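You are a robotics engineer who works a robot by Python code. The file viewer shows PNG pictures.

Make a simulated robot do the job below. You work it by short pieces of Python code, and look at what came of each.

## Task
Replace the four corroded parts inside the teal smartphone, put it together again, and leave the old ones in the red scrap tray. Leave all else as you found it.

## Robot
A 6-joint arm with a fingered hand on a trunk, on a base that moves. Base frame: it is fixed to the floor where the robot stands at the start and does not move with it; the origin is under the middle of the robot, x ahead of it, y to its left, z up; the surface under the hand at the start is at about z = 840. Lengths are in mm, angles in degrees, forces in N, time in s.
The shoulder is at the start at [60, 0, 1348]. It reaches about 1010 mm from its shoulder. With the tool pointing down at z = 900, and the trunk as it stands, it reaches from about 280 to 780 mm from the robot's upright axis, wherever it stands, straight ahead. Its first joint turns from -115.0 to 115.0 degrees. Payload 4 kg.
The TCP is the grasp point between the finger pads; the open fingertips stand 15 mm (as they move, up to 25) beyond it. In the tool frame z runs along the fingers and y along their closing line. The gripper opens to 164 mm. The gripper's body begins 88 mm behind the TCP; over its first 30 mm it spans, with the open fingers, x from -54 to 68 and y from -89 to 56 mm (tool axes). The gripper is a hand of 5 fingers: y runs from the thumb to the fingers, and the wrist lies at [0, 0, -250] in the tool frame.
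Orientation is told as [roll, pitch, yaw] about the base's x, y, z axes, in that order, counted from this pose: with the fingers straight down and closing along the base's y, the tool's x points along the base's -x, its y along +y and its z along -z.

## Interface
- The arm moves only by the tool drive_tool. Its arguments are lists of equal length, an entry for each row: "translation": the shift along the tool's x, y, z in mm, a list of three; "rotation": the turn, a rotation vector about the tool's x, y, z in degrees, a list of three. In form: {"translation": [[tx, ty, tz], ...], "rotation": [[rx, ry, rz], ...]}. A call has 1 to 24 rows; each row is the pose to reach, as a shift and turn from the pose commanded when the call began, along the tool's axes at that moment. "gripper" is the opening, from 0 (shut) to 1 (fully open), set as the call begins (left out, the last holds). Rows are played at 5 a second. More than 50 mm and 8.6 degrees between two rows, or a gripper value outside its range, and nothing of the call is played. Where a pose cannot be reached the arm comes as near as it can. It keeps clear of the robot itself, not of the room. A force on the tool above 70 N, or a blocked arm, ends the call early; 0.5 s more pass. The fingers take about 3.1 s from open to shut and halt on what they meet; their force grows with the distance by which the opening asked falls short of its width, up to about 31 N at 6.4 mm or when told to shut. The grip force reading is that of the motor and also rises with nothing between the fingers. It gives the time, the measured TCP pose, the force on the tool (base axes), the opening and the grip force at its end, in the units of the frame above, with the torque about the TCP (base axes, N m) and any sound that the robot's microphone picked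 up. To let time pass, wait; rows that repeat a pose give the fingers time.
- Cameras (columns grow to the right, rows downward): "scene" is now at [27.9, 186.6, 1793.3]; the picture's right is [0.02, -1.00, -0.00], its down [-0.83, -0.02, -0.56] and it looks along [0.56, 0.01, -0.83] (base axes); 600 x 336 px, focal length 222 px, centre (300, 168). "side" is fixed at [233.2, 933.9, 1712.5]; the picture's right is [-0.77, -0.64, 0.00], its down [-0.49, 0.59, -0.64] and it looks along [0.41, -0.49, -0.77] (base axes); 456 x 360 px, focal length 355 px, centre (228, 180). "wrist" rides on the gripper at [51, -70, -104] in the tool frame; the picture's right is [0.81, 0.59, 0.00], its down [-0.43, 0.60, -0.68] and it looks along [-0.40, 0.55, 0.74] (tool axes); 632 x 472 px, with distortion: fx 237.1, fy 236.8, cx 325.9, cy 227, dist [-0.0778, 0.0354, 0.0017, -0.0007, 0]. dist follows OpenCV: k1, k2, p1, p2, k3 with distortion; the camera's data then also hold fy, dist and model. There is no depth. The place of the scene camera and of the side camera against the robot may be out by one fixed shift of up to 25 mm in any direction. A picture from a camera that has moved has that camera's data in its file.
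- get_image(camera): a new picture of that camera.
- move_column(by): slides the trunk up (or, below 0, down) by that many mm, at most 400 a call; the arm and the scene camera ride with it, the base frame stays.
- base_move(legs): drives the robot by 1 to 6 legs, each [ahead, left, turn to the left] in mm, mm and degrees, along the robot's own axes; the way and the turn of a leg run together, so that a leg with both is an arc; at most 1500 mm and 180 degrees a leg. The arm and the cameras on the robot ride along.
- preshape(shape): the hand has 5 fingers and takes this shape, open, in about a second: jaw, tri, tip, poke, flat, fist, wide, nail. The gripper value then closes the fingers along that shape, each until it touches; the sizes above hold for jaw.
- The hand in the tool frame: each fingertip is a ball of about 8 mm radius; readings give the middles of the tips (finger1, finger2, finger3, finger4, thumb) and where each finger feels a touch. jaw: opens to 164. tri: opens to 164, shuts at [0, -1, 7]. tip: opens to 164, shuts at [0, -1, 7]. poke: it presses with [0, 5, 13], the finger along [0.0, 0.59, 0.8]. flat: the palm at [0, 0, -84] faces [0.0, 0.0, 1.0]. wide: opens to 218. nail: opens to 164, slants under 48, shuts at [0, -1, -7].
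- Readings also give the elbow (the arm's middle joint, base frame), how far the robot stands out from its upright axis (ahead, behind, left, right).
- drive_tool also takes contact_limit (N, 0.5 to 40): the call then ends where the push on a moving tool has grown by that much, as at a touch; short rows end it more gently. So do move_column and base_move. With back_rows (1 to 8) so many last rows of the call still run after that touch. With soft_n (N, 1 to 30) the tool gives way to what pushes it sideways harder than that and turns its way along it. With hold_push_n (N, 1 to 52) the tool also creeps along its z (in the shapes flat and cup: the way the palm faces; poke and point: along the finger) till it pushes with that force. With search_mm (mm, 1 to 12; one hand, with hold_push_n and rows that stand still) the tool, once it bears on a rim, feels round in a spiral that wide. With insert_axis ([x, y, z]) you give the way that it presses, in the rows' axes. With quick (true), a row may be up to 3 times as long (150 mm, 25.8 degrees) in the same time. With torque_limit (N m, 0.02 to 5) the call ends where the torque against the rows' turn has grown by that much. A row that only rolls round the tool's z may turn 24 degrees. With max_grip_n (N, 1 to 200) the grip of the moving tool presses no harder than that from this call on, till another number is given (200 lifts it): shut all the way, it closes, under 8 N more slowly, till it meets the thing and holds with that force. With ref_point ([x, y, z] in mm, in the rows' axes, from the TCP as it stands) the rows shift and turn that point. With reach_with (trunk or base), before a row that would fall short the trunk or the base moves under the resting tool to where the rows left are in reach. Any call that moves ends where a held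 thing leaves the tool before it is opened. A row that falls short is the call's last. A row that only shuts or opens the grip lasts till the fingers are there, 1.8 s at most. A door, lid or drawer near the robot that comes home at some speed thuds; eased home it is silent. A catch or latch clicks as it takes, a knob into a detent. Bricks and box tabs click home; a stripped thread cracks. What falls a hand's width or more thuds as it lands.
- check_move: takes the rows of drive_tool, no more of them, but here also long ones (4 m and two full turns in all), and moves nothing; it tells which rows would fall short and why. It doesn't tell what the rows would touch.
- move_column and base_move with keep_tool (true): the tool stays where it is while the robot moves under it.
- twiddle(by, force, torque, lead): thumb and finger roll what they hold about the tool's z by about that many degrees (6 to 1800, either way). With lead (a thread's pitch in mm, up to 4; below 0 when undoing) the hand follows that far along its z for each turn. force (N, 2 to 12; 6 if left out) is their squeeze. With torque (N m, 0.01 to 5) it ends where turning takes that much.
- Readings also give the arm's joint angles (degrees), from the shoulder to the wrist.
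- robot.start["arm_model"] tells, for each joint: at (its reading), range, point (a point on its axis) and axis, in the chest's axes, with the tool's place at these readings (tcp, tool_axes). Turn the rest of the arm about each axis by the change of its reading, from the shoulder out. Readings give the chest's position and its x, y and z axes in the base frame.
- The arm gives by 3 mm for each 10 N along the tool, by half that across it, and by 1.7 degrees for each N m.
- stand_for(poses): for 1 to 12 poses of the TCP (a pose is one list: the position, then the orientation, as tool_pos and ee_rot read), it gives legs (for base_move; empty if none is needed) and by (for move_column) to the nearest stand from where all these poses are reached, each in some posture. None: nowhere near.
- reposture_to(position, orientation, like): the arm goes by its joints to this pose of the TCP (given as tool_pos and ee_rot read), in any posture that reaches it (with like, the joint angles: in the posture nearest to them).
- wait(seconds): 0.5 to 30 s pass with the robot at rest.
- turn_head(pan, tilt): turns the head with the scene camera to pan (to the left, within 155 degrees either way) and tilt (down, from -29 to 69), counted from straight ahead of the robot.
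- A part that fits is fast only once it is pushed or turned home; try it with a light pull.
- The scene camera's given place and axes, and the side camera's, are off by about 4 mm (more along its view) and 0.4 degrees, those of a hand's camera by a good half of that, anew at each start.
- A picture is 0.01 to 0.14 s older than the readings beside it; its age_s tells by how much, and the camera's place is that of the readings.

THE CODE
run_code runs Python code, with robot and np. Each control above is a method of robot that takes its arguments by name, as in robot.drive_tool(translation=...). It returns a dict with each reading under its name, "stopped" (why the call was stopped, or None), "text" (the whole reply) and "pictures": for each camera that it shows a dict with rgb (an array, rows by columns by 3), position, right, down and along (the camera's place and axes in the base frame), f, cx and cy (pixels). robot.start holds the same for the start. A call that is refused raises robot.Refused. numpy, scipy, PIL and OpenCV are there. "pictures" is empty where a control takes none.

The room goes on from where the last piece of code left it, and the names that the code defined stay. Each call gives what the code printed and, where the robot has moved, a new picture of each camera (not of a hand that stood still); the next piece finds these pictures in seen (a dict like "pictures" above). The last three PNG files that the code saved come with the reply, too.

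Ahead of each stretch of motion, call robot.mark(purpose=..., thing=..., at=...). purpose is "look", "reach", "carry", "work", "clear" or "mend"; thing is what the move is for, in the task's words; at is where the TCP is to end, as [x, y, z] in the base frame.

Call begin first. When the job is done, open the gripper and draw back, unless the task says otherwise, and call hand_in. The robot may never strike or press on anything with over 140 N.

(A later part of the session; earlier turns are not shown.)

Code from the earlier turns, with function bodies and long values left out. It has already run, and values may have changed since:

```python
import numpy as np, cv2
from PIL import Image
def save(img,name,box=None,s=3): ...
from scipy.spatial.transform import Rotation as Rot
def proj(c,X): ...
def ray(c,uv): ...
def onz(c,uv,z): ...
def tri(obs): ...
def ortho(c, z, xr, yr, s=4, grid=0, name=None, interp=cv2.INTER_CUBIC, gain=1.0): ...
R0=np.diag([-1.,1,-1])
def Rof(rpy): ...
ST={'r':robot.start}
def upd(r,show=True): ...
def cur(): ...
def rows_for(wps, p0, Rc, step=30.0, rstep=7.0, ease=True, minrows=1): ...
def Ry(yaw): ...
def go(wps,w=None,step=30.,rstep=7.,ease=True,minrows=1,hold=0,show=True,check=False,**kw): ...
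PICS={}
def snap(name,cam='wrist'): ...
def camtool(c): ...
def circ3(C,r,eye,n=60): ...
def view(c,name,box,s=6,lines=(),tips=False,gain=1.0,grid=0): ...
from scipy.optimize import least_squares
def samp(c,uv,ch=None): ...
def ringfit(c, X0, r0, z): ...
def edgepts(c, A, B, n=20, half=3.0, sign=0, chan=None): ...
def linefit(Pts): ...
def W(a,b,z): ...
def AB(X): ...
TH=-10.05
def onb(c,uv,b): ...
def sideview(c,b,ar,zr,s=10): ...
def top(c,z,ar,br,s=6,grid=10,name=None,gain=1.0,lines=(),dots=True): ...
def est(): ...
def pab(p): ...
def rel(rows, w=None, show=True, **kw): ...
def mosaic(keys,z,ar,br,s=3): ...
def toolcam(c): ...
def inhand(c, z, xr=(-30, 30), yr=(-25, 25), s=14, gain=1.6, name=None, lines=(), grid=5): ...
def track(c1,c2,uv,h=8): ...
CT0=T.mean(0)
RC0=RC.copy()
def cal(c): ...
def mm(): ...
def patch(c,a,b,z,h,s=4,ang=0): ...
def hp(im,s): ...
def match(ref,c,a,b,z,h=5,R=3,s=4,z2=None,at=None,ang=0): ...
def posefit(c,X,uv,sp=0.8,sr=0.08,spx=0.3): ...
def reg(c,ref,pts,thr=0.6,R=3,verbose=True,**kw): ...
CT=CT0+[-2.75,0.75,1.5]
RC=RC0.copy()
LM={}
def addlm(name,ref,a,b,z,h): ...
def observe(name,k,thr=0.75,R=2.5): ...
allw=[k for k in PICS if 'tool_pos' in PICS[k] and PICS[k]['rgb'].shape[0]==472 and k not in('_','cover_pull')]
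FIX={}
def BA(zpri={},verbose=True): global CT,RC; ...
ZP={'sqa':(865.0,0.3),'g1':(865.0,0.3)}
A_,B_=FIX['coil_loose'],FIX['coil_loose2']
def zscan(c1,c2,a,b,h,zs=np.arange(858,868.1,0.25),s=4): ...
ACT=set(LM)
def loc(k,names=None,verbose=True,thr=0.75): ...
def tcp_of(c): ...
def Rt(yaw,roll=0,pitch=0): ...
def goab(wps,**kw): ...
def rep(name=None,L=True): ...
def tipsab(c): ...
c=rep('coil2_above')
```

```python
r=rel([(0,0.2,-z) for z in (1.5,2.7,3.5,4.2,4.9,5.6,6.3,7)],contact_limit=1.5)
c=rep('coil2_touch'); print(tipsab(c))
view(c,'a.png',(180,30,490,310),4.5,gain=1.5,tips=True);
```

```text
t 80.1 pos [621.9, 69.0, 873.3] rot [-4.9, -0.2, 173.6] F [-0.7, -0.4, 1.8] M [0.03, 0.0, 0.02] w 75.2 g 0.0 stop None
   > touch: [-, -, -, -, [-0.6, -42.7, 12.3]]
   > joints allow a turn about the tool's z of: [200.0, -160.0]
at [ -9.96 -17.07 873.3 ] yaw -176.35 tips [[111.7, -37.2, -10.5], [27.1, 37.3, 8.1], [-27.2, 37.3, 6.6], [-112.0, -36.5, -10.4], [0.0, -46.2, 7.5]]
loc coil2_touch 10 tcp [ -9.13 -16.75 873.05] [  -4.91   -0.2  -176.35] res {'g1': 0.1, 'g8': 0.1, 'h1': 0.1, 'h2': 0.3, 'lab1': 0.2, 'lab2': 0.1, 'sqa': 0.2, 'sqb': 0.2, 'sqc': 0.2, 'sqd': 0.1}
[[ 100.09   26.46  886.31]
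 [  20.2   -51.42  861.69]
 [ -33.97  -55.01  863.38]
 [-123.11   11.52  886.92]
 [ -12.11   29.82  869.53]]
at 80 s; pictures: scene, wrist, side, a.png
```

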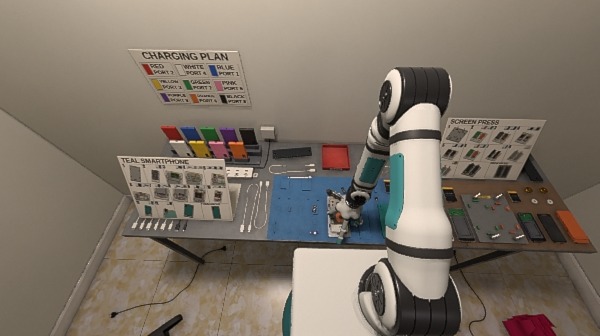

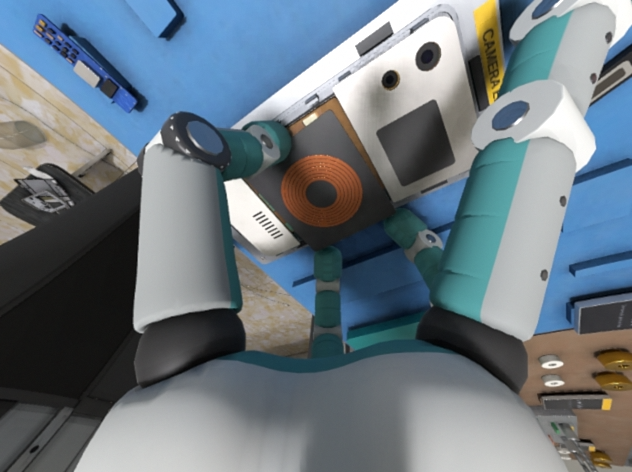

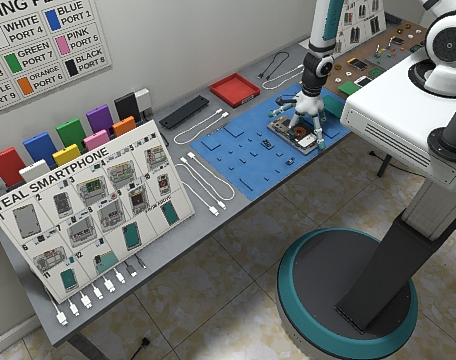

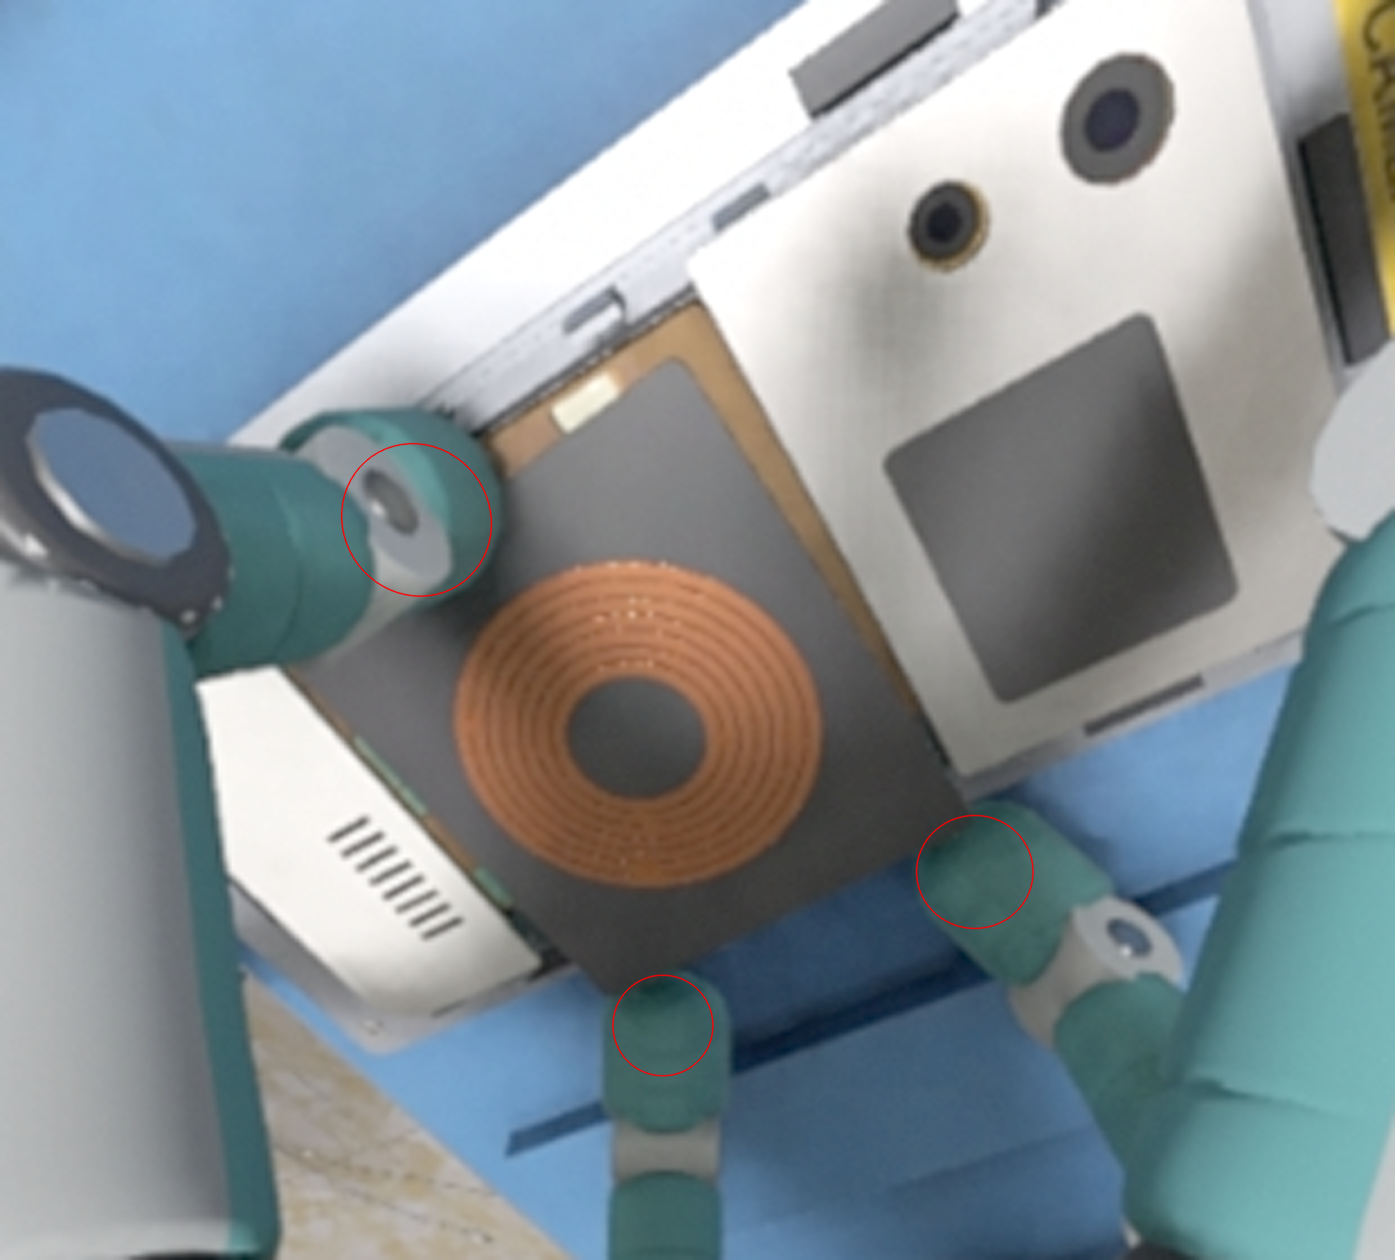

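```python
r=rel([(0,0,2),(0,-0.5,4),(0,-2.2,4.3),(0,-2.4,4.2)])
c=rep('coil2_up'); print(tipsab(c)[[1,2,4]])
r=rel([(0,0,-z) for z in (0.5,1,1.5,2,2.5,3,3.5)],contact_limit=1.2)
c=rep('coil2_touch2'); print(tipsab(c)[[1,2,4]])
view(c,'a.png',(220,100,440,290),6,gain=1.5,tips=True);
```

```text
t 81.3 pos [621.7, 67.6, 876.3] rot [-4.9, -0.2, 173.6] F [0.1, -0.7, -0.9] M [0.01, -0.02, 0.0] w 75.2 g 0.1 stop None
   > joints allow a turn about the tool's z of: [200.0, -160.0]
at [ -9.91 -18.48 876.3 ] yaw -176.35 tips [[111.7, -37.2, -10.5], [27.1, 37.3, 8.1], [-27.2, 37.3, 6.6], [-112.0, -36.5, -10.4], [0.0, -46.2, 7.5]]
loc coil2_up 10 tcp [ -8.98 -18.77 877.18] [  -4.91   -0.19 -176.35] res {'g1': 0.1, 'g8': 0.1, 'h1': 0.1, 'h2': 0.3, 'lab1': 0.2, 'lab2': 0.1, 'sqa': 0.2, 'sqb': 0.1, 'sqc': 0.3, 'sqd': 0.1}
[[ 20.35 -53.44 865.83]
 [-33.83 -57.02 867.51]
 [-11.97  27.81 873.66]]
t 83.2 pos [622.0, 67.3, 874.6] rot [-5.0, -0.2, 173.6] F [0.3, 0.0, 0.6] M [0.07, 0.0, -0.01] w 75.2 g 0.1 stop stopped in row 7: the force on the tool changed by as much as was asked; the commanded pose now lies on the row's line, as far along as the tool got
   > touch: [-, -, -, -, [0.7, -47.6, 14.2]]
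   > joints allow a turn about the tool's z of: [200.0, -160.0]
   > stopped in row 7: the force on the tool changed by as much as was asked; the commanded pose now lies on the row's line, as far along as the tool got
at [ -9.56 -18.73 874.6 ] yaw -176.35 tips [[111.7, -37.2, -10.5], [27.1, 37.3, 8.1], [-27.2, 37.3, 6.6], [-112.0, -36.5, -10.4], [0.0, -46.2, 7.5]]
loc coil2_touch2 10 tcp [ -9.05 -18.82 874.09] [  -5.     -0.2  -176.37] res {'g1': 0.1, 'g8': 0.1, 'h1': 0.1, 'h2': 0.4, 'lab1': 0.1, 'lab2': 0.0, 'sqa': 0.3, 'sqb': 0.2, 'sqc': 0.2, 'sqd': 0.1}
[[ 20.27 -53.48 862.67]
 [-33.91 -57.05 864.35]
 [-12.02  27.76 870.64]]
at 83 s; pictures: scene, wrist, side, a.png
```

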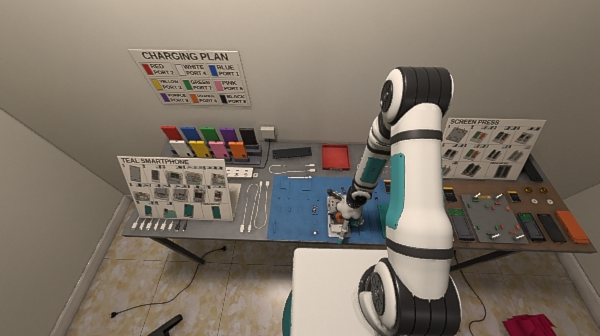

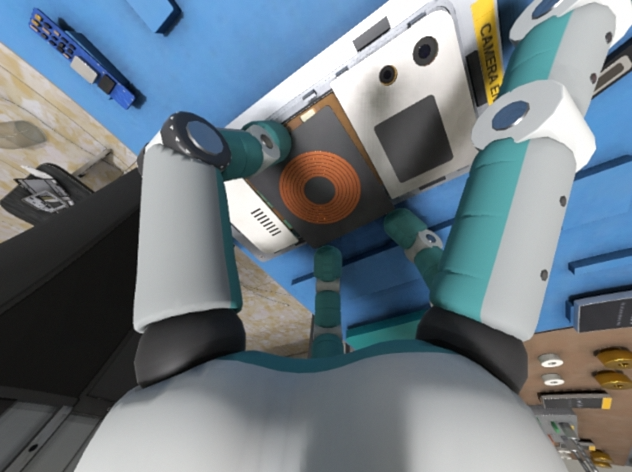

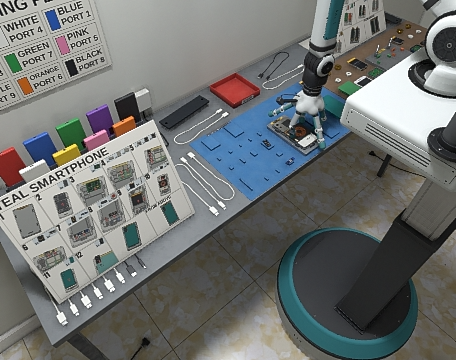

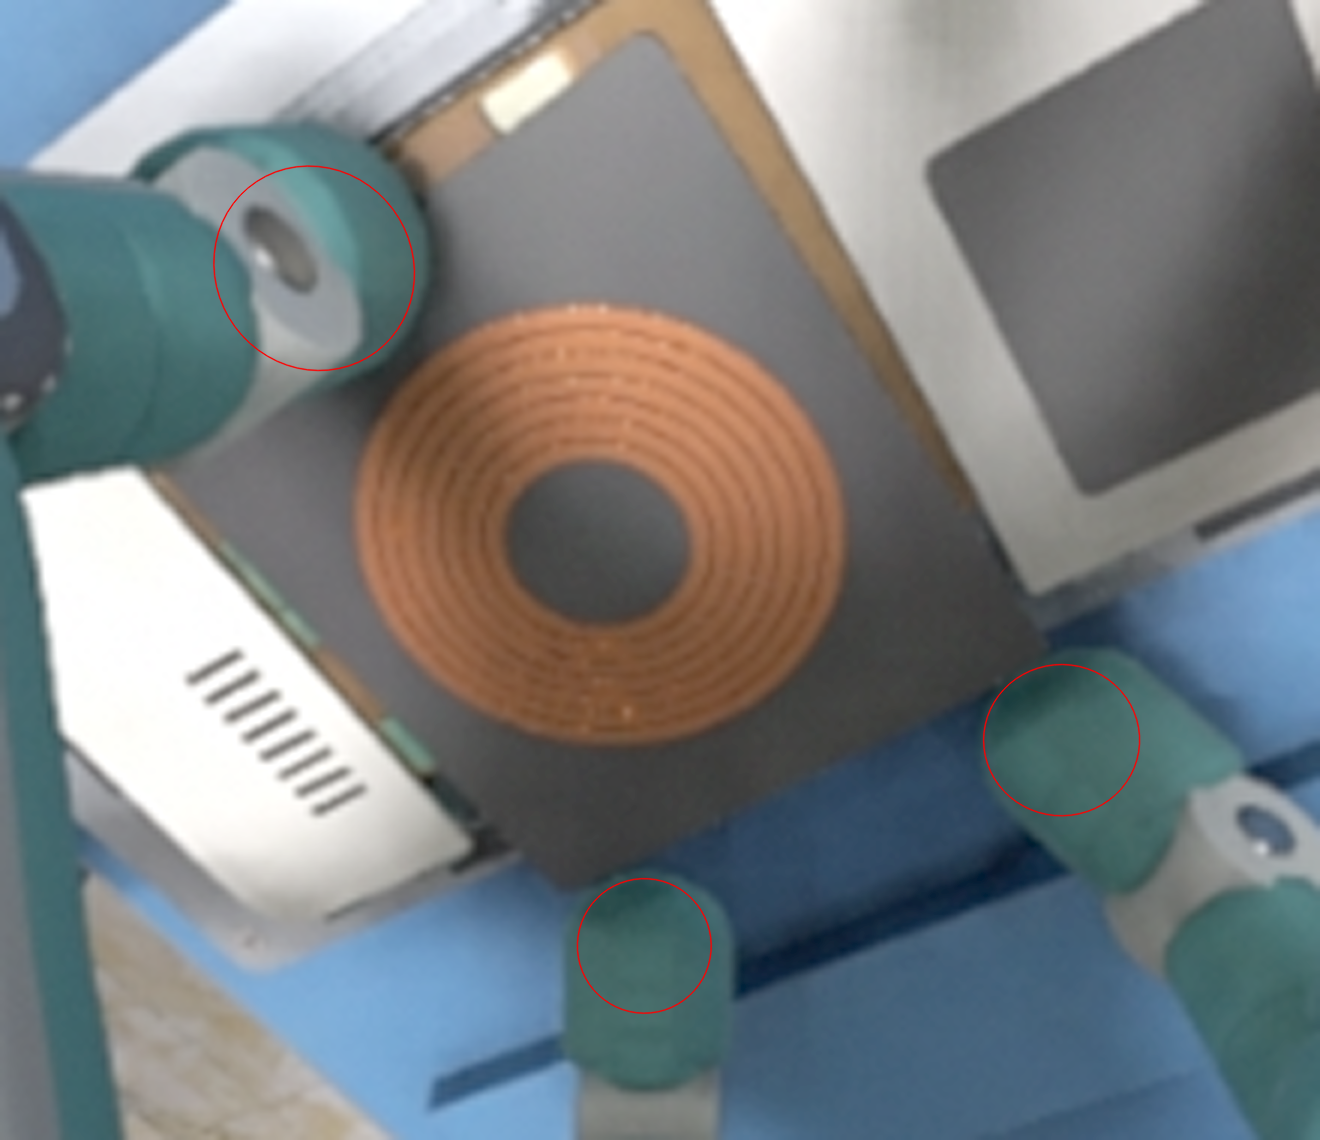

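```python
r=rel([(0,0,0),(0,0,0)],w=58,max_grip_n=5,hold_push_n=1.2)
c=rep('coil2_grip'); print(tipsab(c)[[1,2,4]])
view(c,'a.png',(220,100,440,290),6,gain=1.5,tips=True);
top(c,865,(-50,35),(-50,45),8,5,'b.png',gain=1.5,dots=False);
```

```text
t 84.9 pos [622.8, 67.8, 872.9] rot [-4.9, -0.2, 173.6] F [-0.1, 0.4, -0.7] M [-0.01, -0.03, -0.01] w 57.4 g 0.1 stop None
   > mean force: [0.03, -0.1, -0.17]
   > joints allow a turn about the tool's z of: [200.0, -160.0]
at [ -8.86 -18.1  872.9 ] yaw -176.35 tips [[110.0, -36.2, -8.7], [22.6, 29.8, -1.7], [-21.9, 30.0, -2.4], [-113.6, -36.9, -11.1], [-0.5, -37.4, -2.5]]
loc coil2_grip 10 tcp [ -8.61 -18.31 872.93] [  -4.91   -0.19 -176.36] res {'g1': 0.1, 'g8': 0.1, 'h1': 0.1, 'h2': 0.3, 'lab1': 0.2, 'lab2': 0.1, 'sqa': 0.2, 'sqb': 0.2, 'sqc': 0.2, 'sqd': 0.2}
[[ 15.84 -46.65 872.  ]
 [-28.55 -49.73 872.83]
 [-11.44  18.63 878.63]]
at 85 s; pictures: scene, wrist, side, a.png, b.png
```

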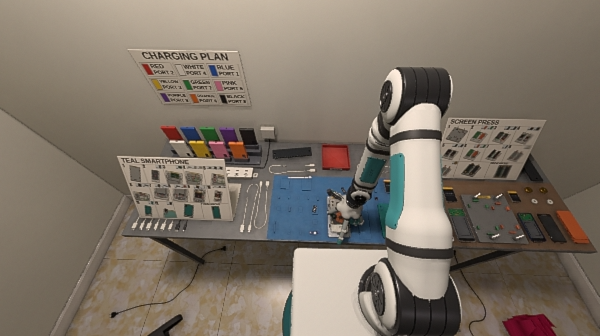

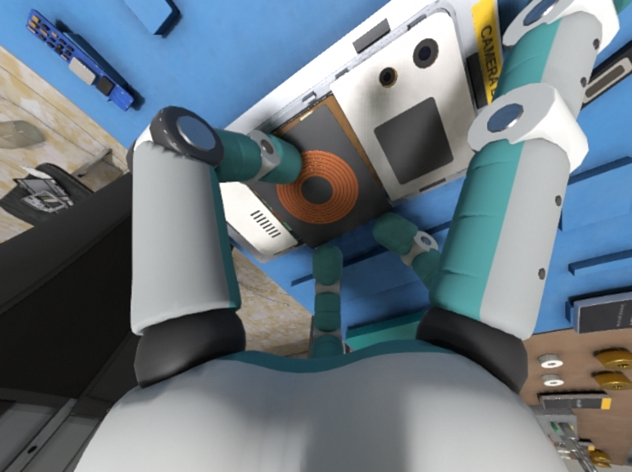

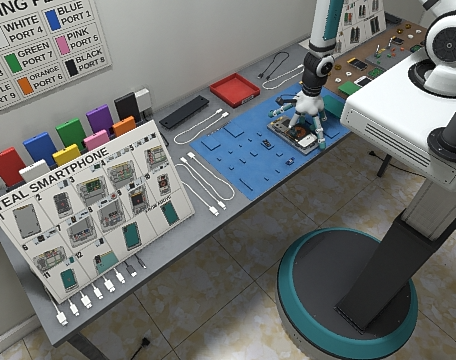

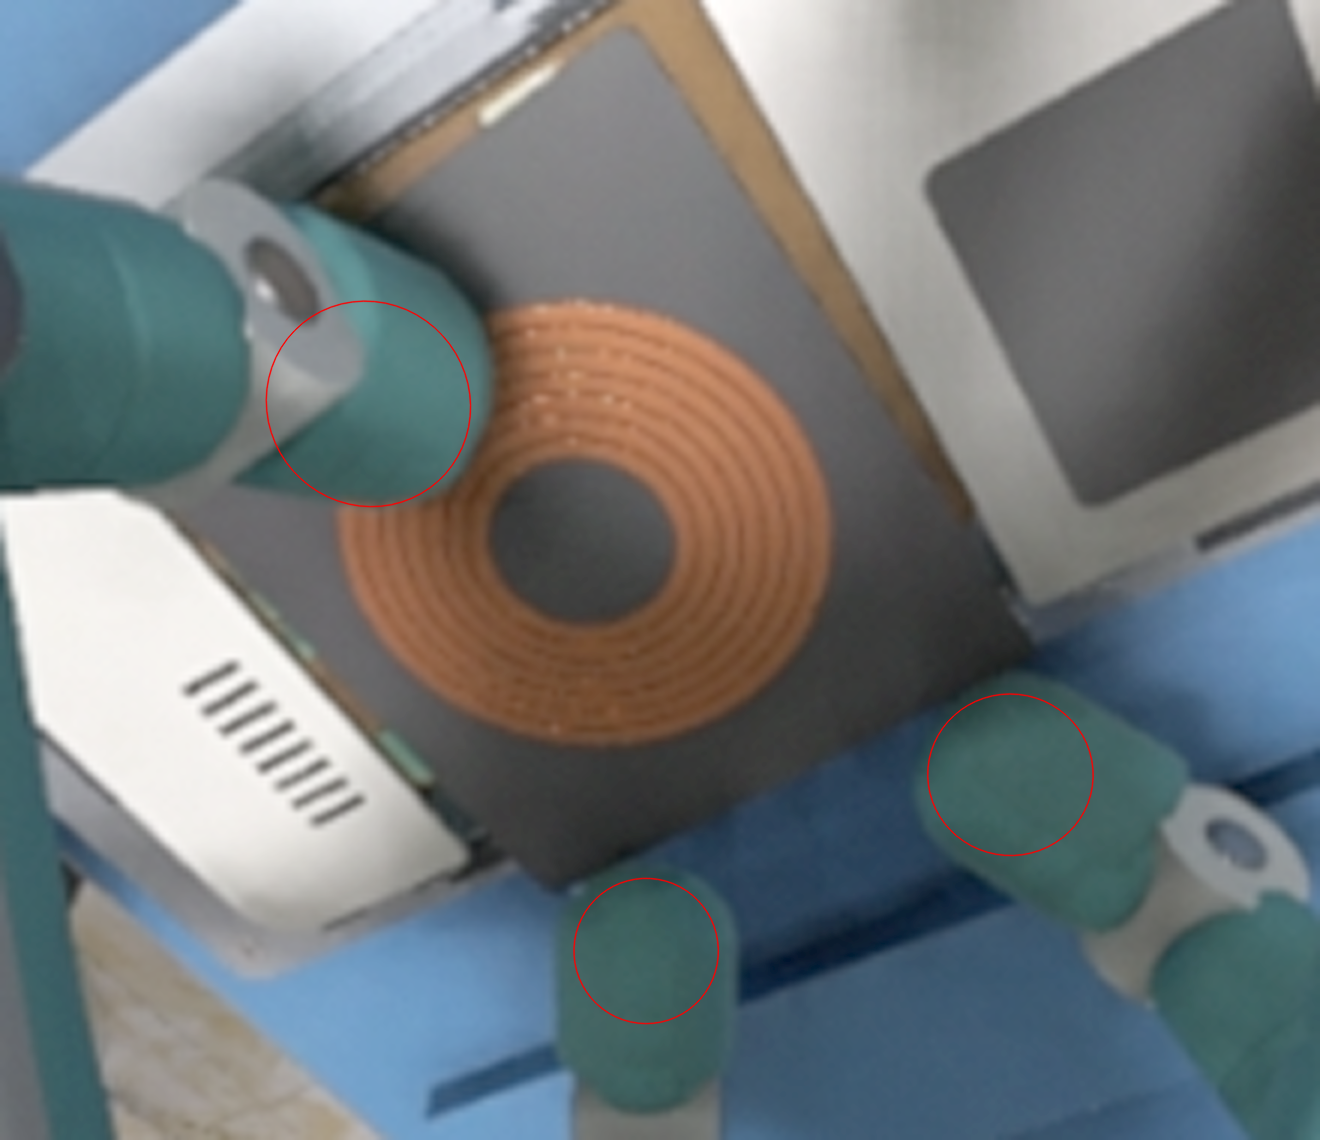

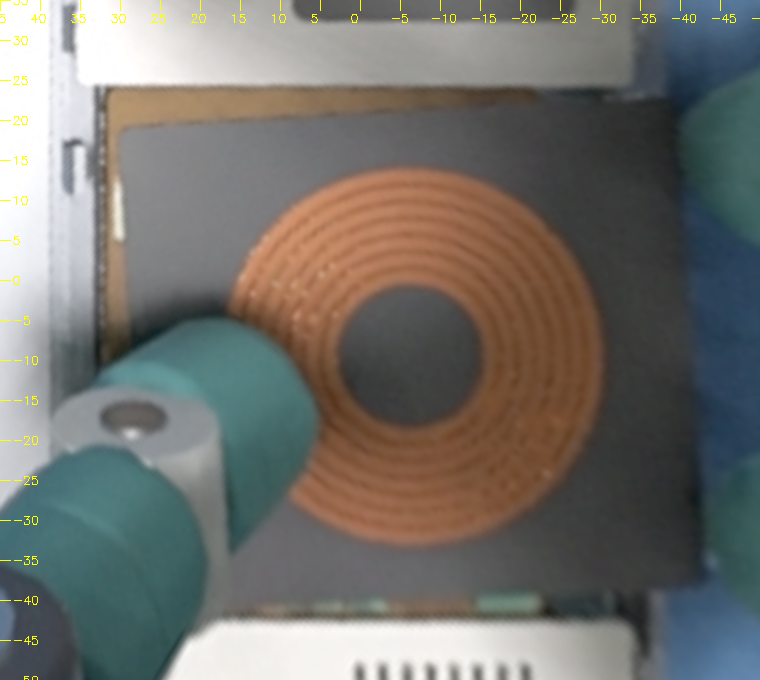

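```python
def onplane(d,uv,n,off):
    v=ray(d,uv)[0]; p=d['position']; return p+v*((off-p@n)/(v@n))
def knuckle(k,uv,who,lat=9.5):
    d=toolcam(PICS[k]); t=np.array(PICS[k]['tips'][{'th':4,'f2':1}[who]])
    e=np.array([0,-1,0.]) if who=='th' else np.array([0.588,0.809,0]); n=np.array([1.,0,0]) if who=='th' else np.array([0.809,-0.588,0])
    X=onplane(d,uv,n,lat); dr=(X-t)@e; dz=t[2]-X[2]
    print(k,who,'r',round(t@e,1),'tipz',t[2],'knuckle r,z',round(X@e,1),round(X[2],1),'len',round(np.hypot(dr,dz),1),'slant',round(np.degrees(np.arctan2(dr,dz)),1))
for lat in (9.5,):
    knuckle('coil2_touch2',(220+280/6,100+248/6),'th',lat);knuckle('coil2_grip',(220+280/6,100+280/6),'th',lat);knuckle('bump_touch',(240+315/7,120+283/7),'th',lat);knuckle('coil_down',(180+270/4.5,20+425/4.5),'th',lat);knuckle('coil_pull',(180+357/4.5,20+520/4.5),'th',lat)
    knuckle('coil2_touch2',(220+1265/6,100+830/6),'f2',lat);knuckle('coil2_grip',(220+1237/6,100+843/6),'f2',lat);knuckle('bump_touch',(240+1172/7,120+815/7),'f2',lat);knuckle('coil_grip',(180+1020/4.5,20+955/4.5),'f2',lat);knuckle('coil_pull',(180+972/4.5,20+938/4.5),'f2',lat)
Image.fromarray(np.hstack([view(PICS[k],None,(300,200,450,300),5,gain=2) for k in ('coil2_grip','bump_above')])).save('a.png')
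```

```text
coil2_touch2 th r 46.2 tipz 7.5 knuckle r,z 53.8 -17.1 len 25.7 slant 17.1
coil2_grip th r 37.4 tipz -2.5 knuckle r,z 52.9 -20.3 len 23.6 slant 41.0
bump_touch th r 22.1 tipz -7.0 knuckle r,z 43.6 -16.6 len 23.5 slant 66.0
coil_down th r 63.6 tipz 6.4 knuckle r,z 66.6 -18.2 len 24.8 slant 6.9
coil_pull th r 49.8 tipz 5.2 knuckle r,z 57.2 -18.4 len 24.7 slant 17.5
coil2_touch2 f2 r 46.1 tipz 8.1 knuckle r,z 57.5 -11.3 len 22.5 slant 30.4
coil2_grip f2 r 37.4 tipz -1.7 knuckle r,z 53.3 -14.3 len 20.2 slant 51.7
bump_touch f2 r 22.4 tipz -7.8 knuckle r,z 41.2 -14.9 len 20.0 slant 69.3
coil_grip f2 r 27.8 tipz 5.6 knuckle r,z 41.6 -11.5 len 22.0 slant 39.1
coil_pull f2 r 20.5 tipz 4.3 knuckle r,z 35.2 -10.6 len 21.0 slant 44.6
at 85 s; pictures: a.png
```

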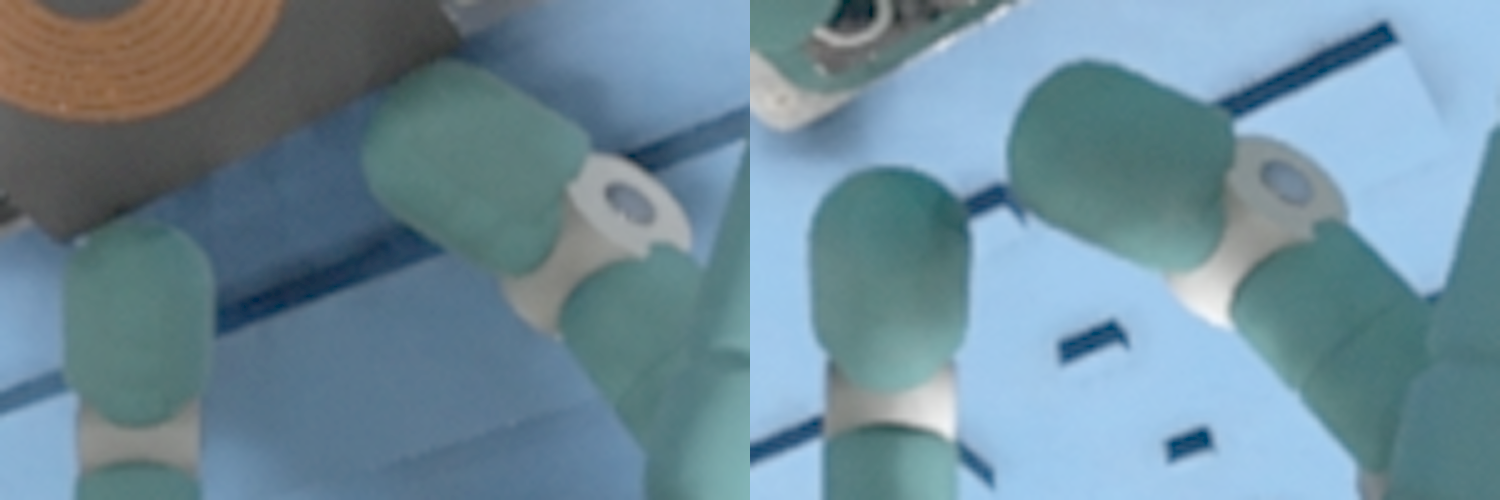

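```python
def mv(tgt,c=None,R=None,n=3,prof=None,**kw):
    # move to tgt (a,b,z) from the pose found in picture c (or the reading)
    p=tcp_of(c)[0] if c is not None else mm()
    d=np.array(tgt,float)-p; _,Rc=cur(); t=np.radians(TH); M=np.array([[np.cos(t),-np.sin(t),0],[np.sin(t),np.cos(t),0],[0,0,1]])
    rv=np.zeros(3) if R is None else np.degrees(Rot.from_matrix(Rc.T@R).as_rotvec())
    prof=prof or [((i+1)/n,(i+1)/n) for i in range(n)]
    tr=[(Rc.T@M@(d*np.array([f,f,g]))).round(3).tolist() for f,g in prof]; ro=[(rv*min(1,f)).round(3).tolist() for f,g in prof]
    w=kw.pop('w',None)
    if w is not None: kw['gripper']=float(np.clip(w/164.,0,1))
    print('cmd d',d.round(2))
    return upd(robot.drive_tool(translation=tr,rotation=ro,**kw))
r=mv((-9.0,-15.5,878),FIX['coil2_grip'],Rt(-177.2,5.7),prof=[(0.2,0.9),(0.6,1.2),(1,1),(1,1)],w=70.5)
c=rep('coil3_above'); print(tipsab(c)[[1,2,4]])
top(c,864.5,(-50,35),(-50,45),8,5,'b.png',gain=1.5,dots=False);
```

```text
cmd d [-0.39  2.81  5.07]
t 85.9 pos [623.0, 70.8, 877.5] rot [-5.5, 0.0, 172.8] F [0.1, 0.9, 0.4] M [0.01, 0.03, 0.04] w 71.0 g 0.1 stop None
   > joints allow a turn about the tool's z of: [190.0, -160.0]
at [ -9.19 -15.11 877.5 ] yaw -177.15 tips [[112.9, -37.2, -10.6], [25.9, 34.9, 5.5], [-24.9, 34.0, 6.0], [-113.6, -36.9, -11.1], [0.5, -44.0, 6.4]]
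loc coil3_above 10 tcp [ -9.08 -15.06 877.73] [  -5.51    0.01 -177.17] res {'g1': 0.1, 'g8': 0.1, 'h1': 0.1, 'h2': 0.2, 'lab1': 0.2, 'lab2': 0.1, 'sqa': 0.3, 'sqb': 0.2, 'sqc': 0.3, 'sqd': 0.2}
[[ 18.48 -47.95 868.91]
 [-32.3  -49.52 868.48]
 [-10.77  29.32 875.58]]
at 86 s; pictures: scene, wrist, side, b.png
```

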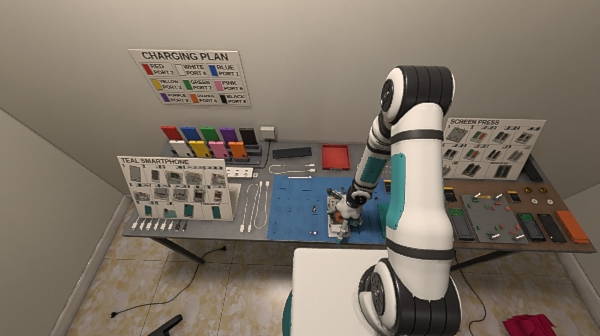

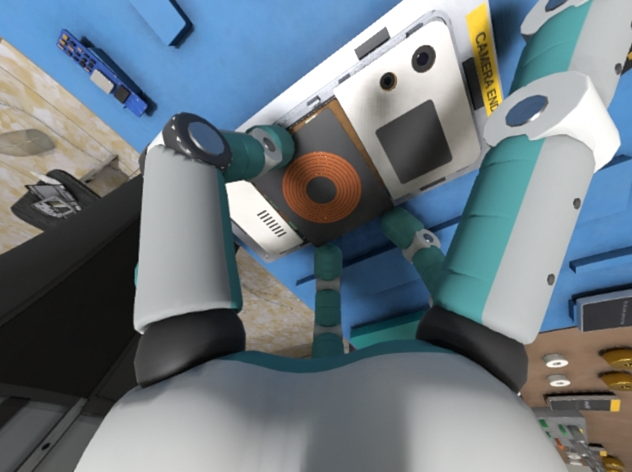

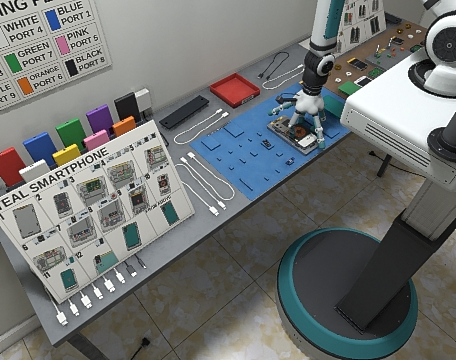

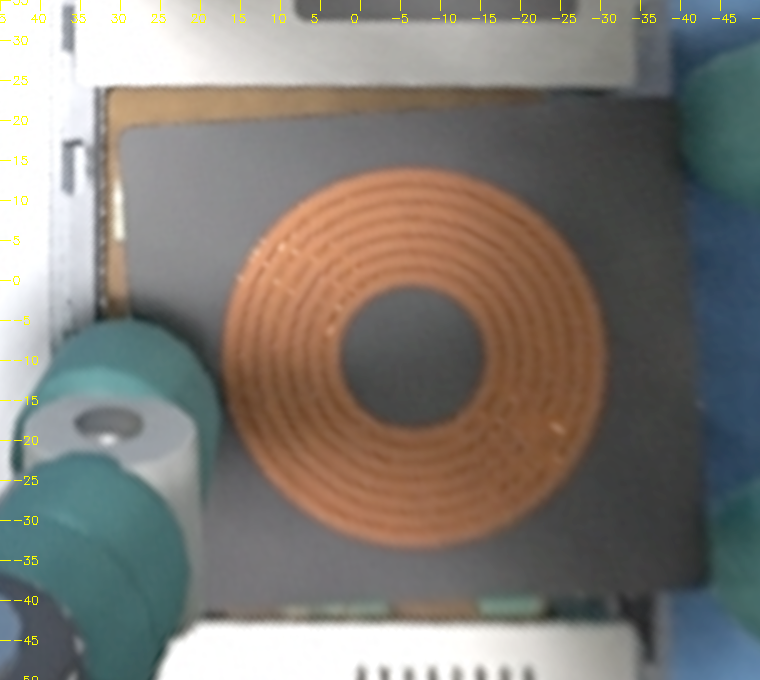

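```python
r=rel([(0,-1.3,-1),(0,-1.3,-2.3),(0,-1.3,-3.2),(0,-1.3,-3.9),(0,-1.3,-4.5),(0,-1.3,-5.1)],contact_limit=3.5)
c=rep('coil3_touch'); print(tipsab(c)[[1,2,4]])
def touches():
    import re,ast
    for l in ST['r']['text'].split('\n'):
        if l.startswith('touch:'): return ast.literal_eval(re.sub(r'(?<![\d\.])-(?=[,\]])','None',l[6:].strip()))
    return [None]*5
def touchab(c):
    Rc=np.stack([c['right'],c['down'],c['along']],1); R=Rc@RC.T; p=c['position']-R@CT
    for n,t,f in zip(['f1','f2','f3','f4','th'],touches(),ST['r']['fingertips']):
        if t is not None: print('  touch',n,pab(p+R@np.array(t)),'off',(np.array(t)-f).round(1))
touchab(c)
```

```text
t 88.0 pos [621.3, 70.3, 872.0] rot [-5.7, 0.1, 172.8] F [1.4, -0.3, 2.5] M [0.11, 0.01, -0.04] w 70.6 g 0.0 stop stopped in row 6: the force on the tool changed by as much as was asked; the commanded pose now lies on the row's line, as far along as the tool got
   > touch: [-, -, -, -, [0.3, -45.6, 14.5]]
   > joints allow a turn about the tool's z of: [200.0, -160.0]
   > stopped in row 6: the force on the tool changed by as much as was asked; the commanded pose now lies on the row's line, as far along as the tool got
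at [-10.77 -15.9  872.  ] yaw -177.15 tips [[112.9, -37.2, -10.6], [25.9, 34.9, 5.5], [-24.9, 34.0, 6.0], [-113.6, -36.9, -11.1], [0.5, -44.0, 6.4]]
loc coil3_touch 10 tcp [ -9.24 -16.9  872.72] [  -5.71    0.11 -177.17] res {'g1': 0.1, 'g8': 0.2, 'h1': 0.1, 'h2': 0.4, 'lab1': 0.2, 'lab2': 0.1, 'sqa': 0.2, 'sqb': 0.2, 'sqc': 0.3, 'sqd': 0.1}
[[ 18.33 -49.76 863.82]
 [-32.46 -51.32 863.32]
 [-10.93  27.49 870.73]]
  touch th [-11.23  29.88 862.82] off [-0.2 -1.6  8.1]
at 88 s; pictures: scene, wrist, side
```

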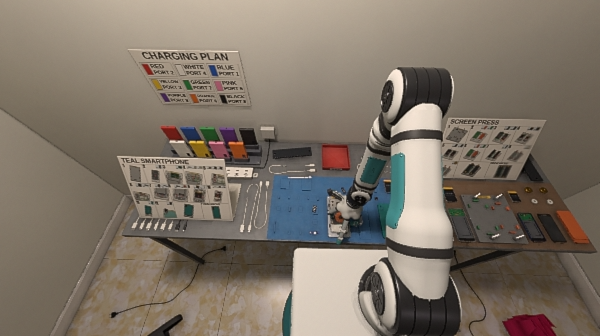

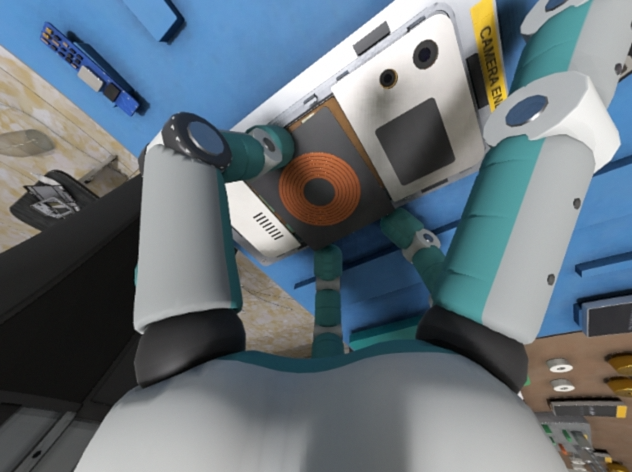

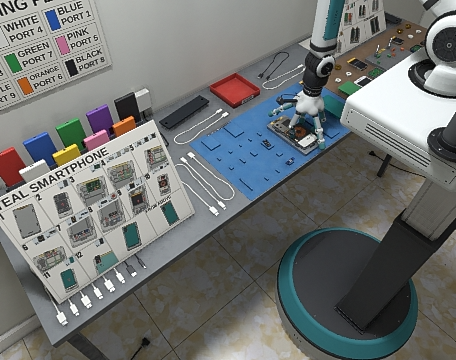

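```python
r=rel([(0,0,-0.9)])
r=rel([(0,0,-0.5),(0,0,-0.7),(0,0,-0.7),(0,0,-0.7)],w=62,max_grip_n=5)
c=rep('coil3_grip'); print(tipsab(c)[[1,2,4]]); touchab(c)
view(c,'a.png',(220,100,440,290),6,gain=1.5,tips=True);
top(c,864.5,(-50,35),(-50,45),8,5,'b.png',gain=1.5,dots=False);
```

```text
t 88.4 pos [621.3, 70.8, 872.0] rot [-5.7, 0.1, 172.8] F [0.9, -0.7, 3.1] M [0.08, -0.02, -0.01] w 70.6 g 0.0 stop None
   > touch: [-, [26.8, 32.6, 14.8], -, -, [-0.5, -44.3, 14.1]]
   > joints allow a turn about the tool's z of: [200.0, -160.0]
t 89.9 pos [621.1, 71.2, 871.5] rot [-5.7, 0.1, 172.8] F [0.6, 0.2, 1.2] M [0.02, 0.01, -0.02] w 67.2 g 0.0 stop None
   > mean force: [0.32, 0.02, -0.24]
   > joints allow a turn about the tool's z of: [200.0, -160.0]
at [-11.13 -15.04 871.5 ] yaw -177.15 tips [[95.3, -31.0, 2.3], [21.8, 30.2, 2.7], [-21.9, 29.4, 3.0], [-95.1, -30.3, 2.7], [-0.6, -35.3, 1.7]]
loc coil3_grip 7 tcp [ -9.98 -16.18 871.31] [  -5.7     0.1  -177.17] res {'g1': 0.1, 'g8': 0.0, 'h1': 0.1, 'h2': 0.3, 'sqa': 0.1, 'sqc': 0.2, 'sqd': 0.1}
[[ 13.28 -44.85 865.66]
 [-30.41 -46.18 865.37]
 [-12.33  19.04 873.13]]
at 90 s; pictures: scene, wrist, side, a.png, b.png
```

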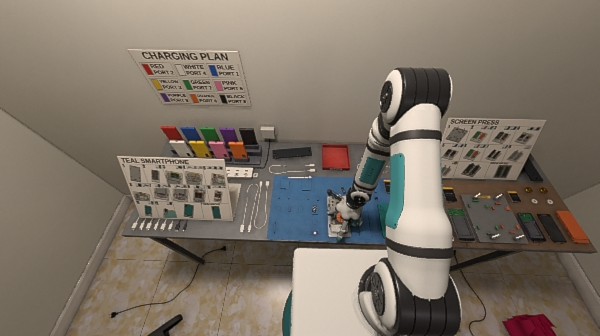

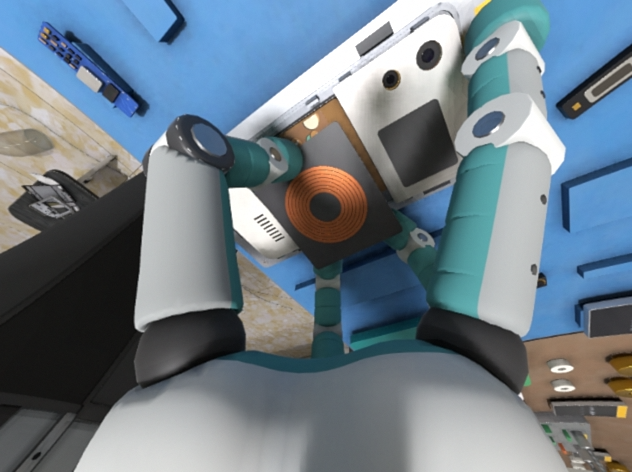

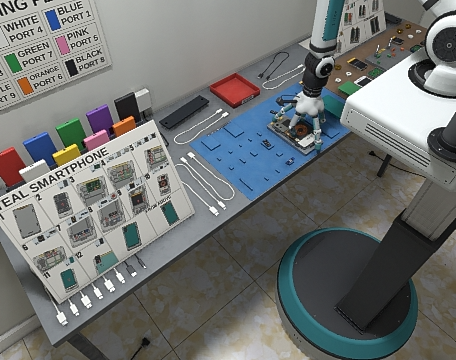

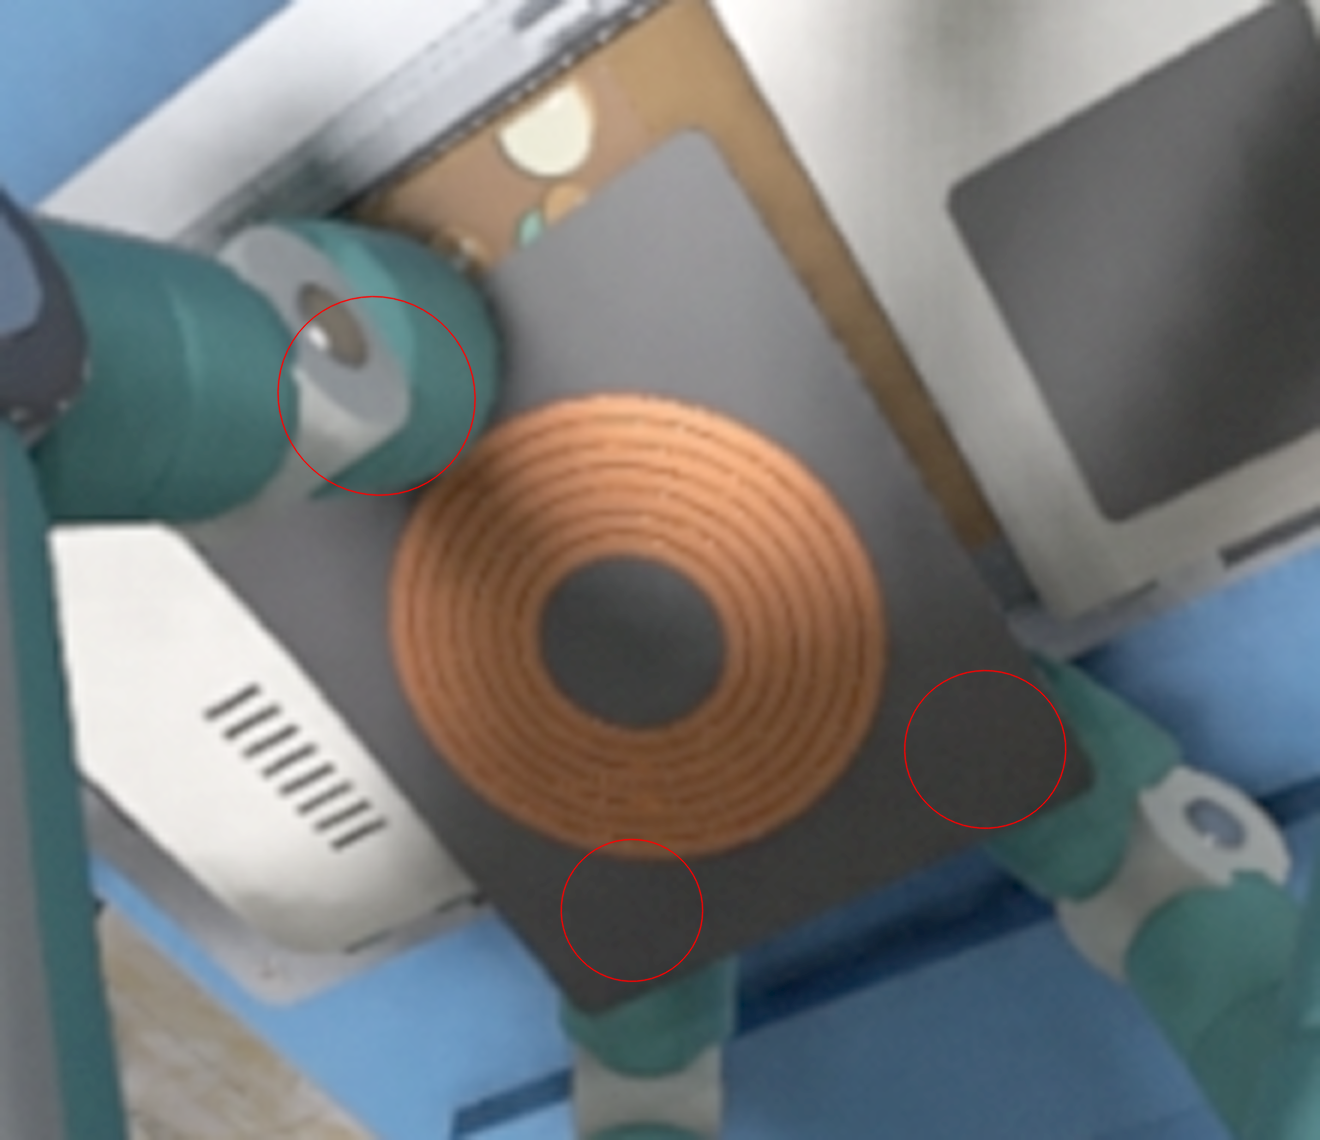

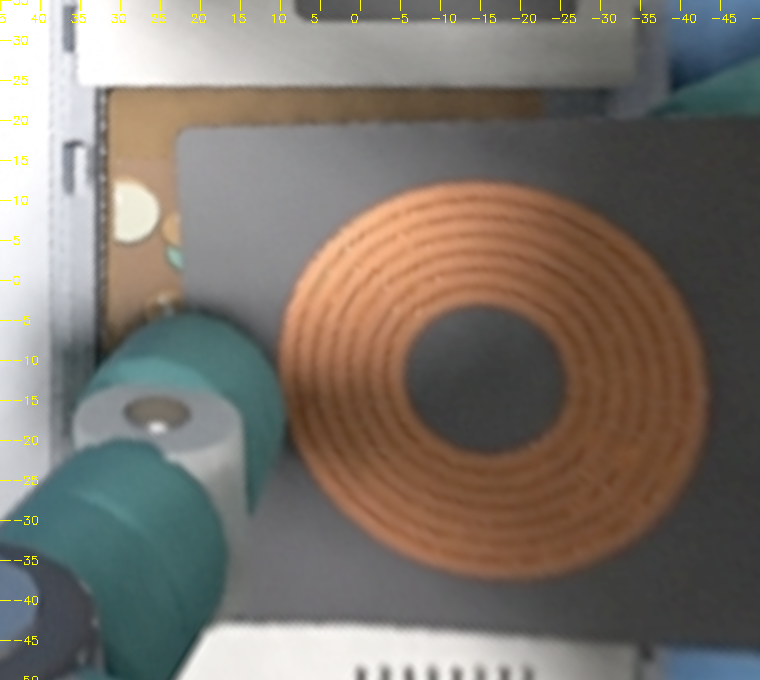

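```python
r=rel([(0,-0.5,0.8),(0,-1.2,1.8),(0,-2,2.8),(0,-2.8,3.8),(0,-3.5,4.5),(0,-3.5,4.5),(0,-3.5,4.5)],w=84)
c=rep('coil4_open'); print(tipsab(c)[[1,2,4]]); touchab(c)
view(c,'a.png',(220,100,440,290),6,gain=1.5,tips=True);
top(c,864.5,(-50,35),(-60,45),8,5,'b.png',gain=1.5,dots=False);
```

```text
t 91.8 pos [621.2, 66.1, 874.3] rot [-5.7, 0.2, 172.8] F [0.3, -0.2, -0.6] M [-0.01, 0.02, -0.01] w 84.2 g 0.1 stop None
   > mean force: [0.32, -0.16, 0.18]
   > joints allow a turn about the tool's z of: [200.0, -160.0]
at [-10.14 -20.05 874.3 ] yaw -177.15 tips [[112.8, -36.1, -10.8], [28.5, 40.0, 6.9], [-28.7, 40.5, 6.9], [-112.9, -37.3, -10.5], [0.2, -49.5, 6.5]]
loc coil4_open 10 tcp [ -9.24 -20.6  875.12] [  -5.7     0.19 -177.17] res {'g1': 0.1, 'g8': 0.1, 'h1': 0.1, 'h2': 0.5, 'lab1': 0.0, 'lab2': 0.1, 'sqa': 0.1, 'sqb': 0.1, 'sqc': 0.1, 'sqd': 0.1}
[[ 21.19 -58.26 864.38]
 [-35.91 -61.58 864.13]
 [-11.51  29.25 873.57]]
at 92 s; pictures: scene, wrist, side, a.png, b.png
```

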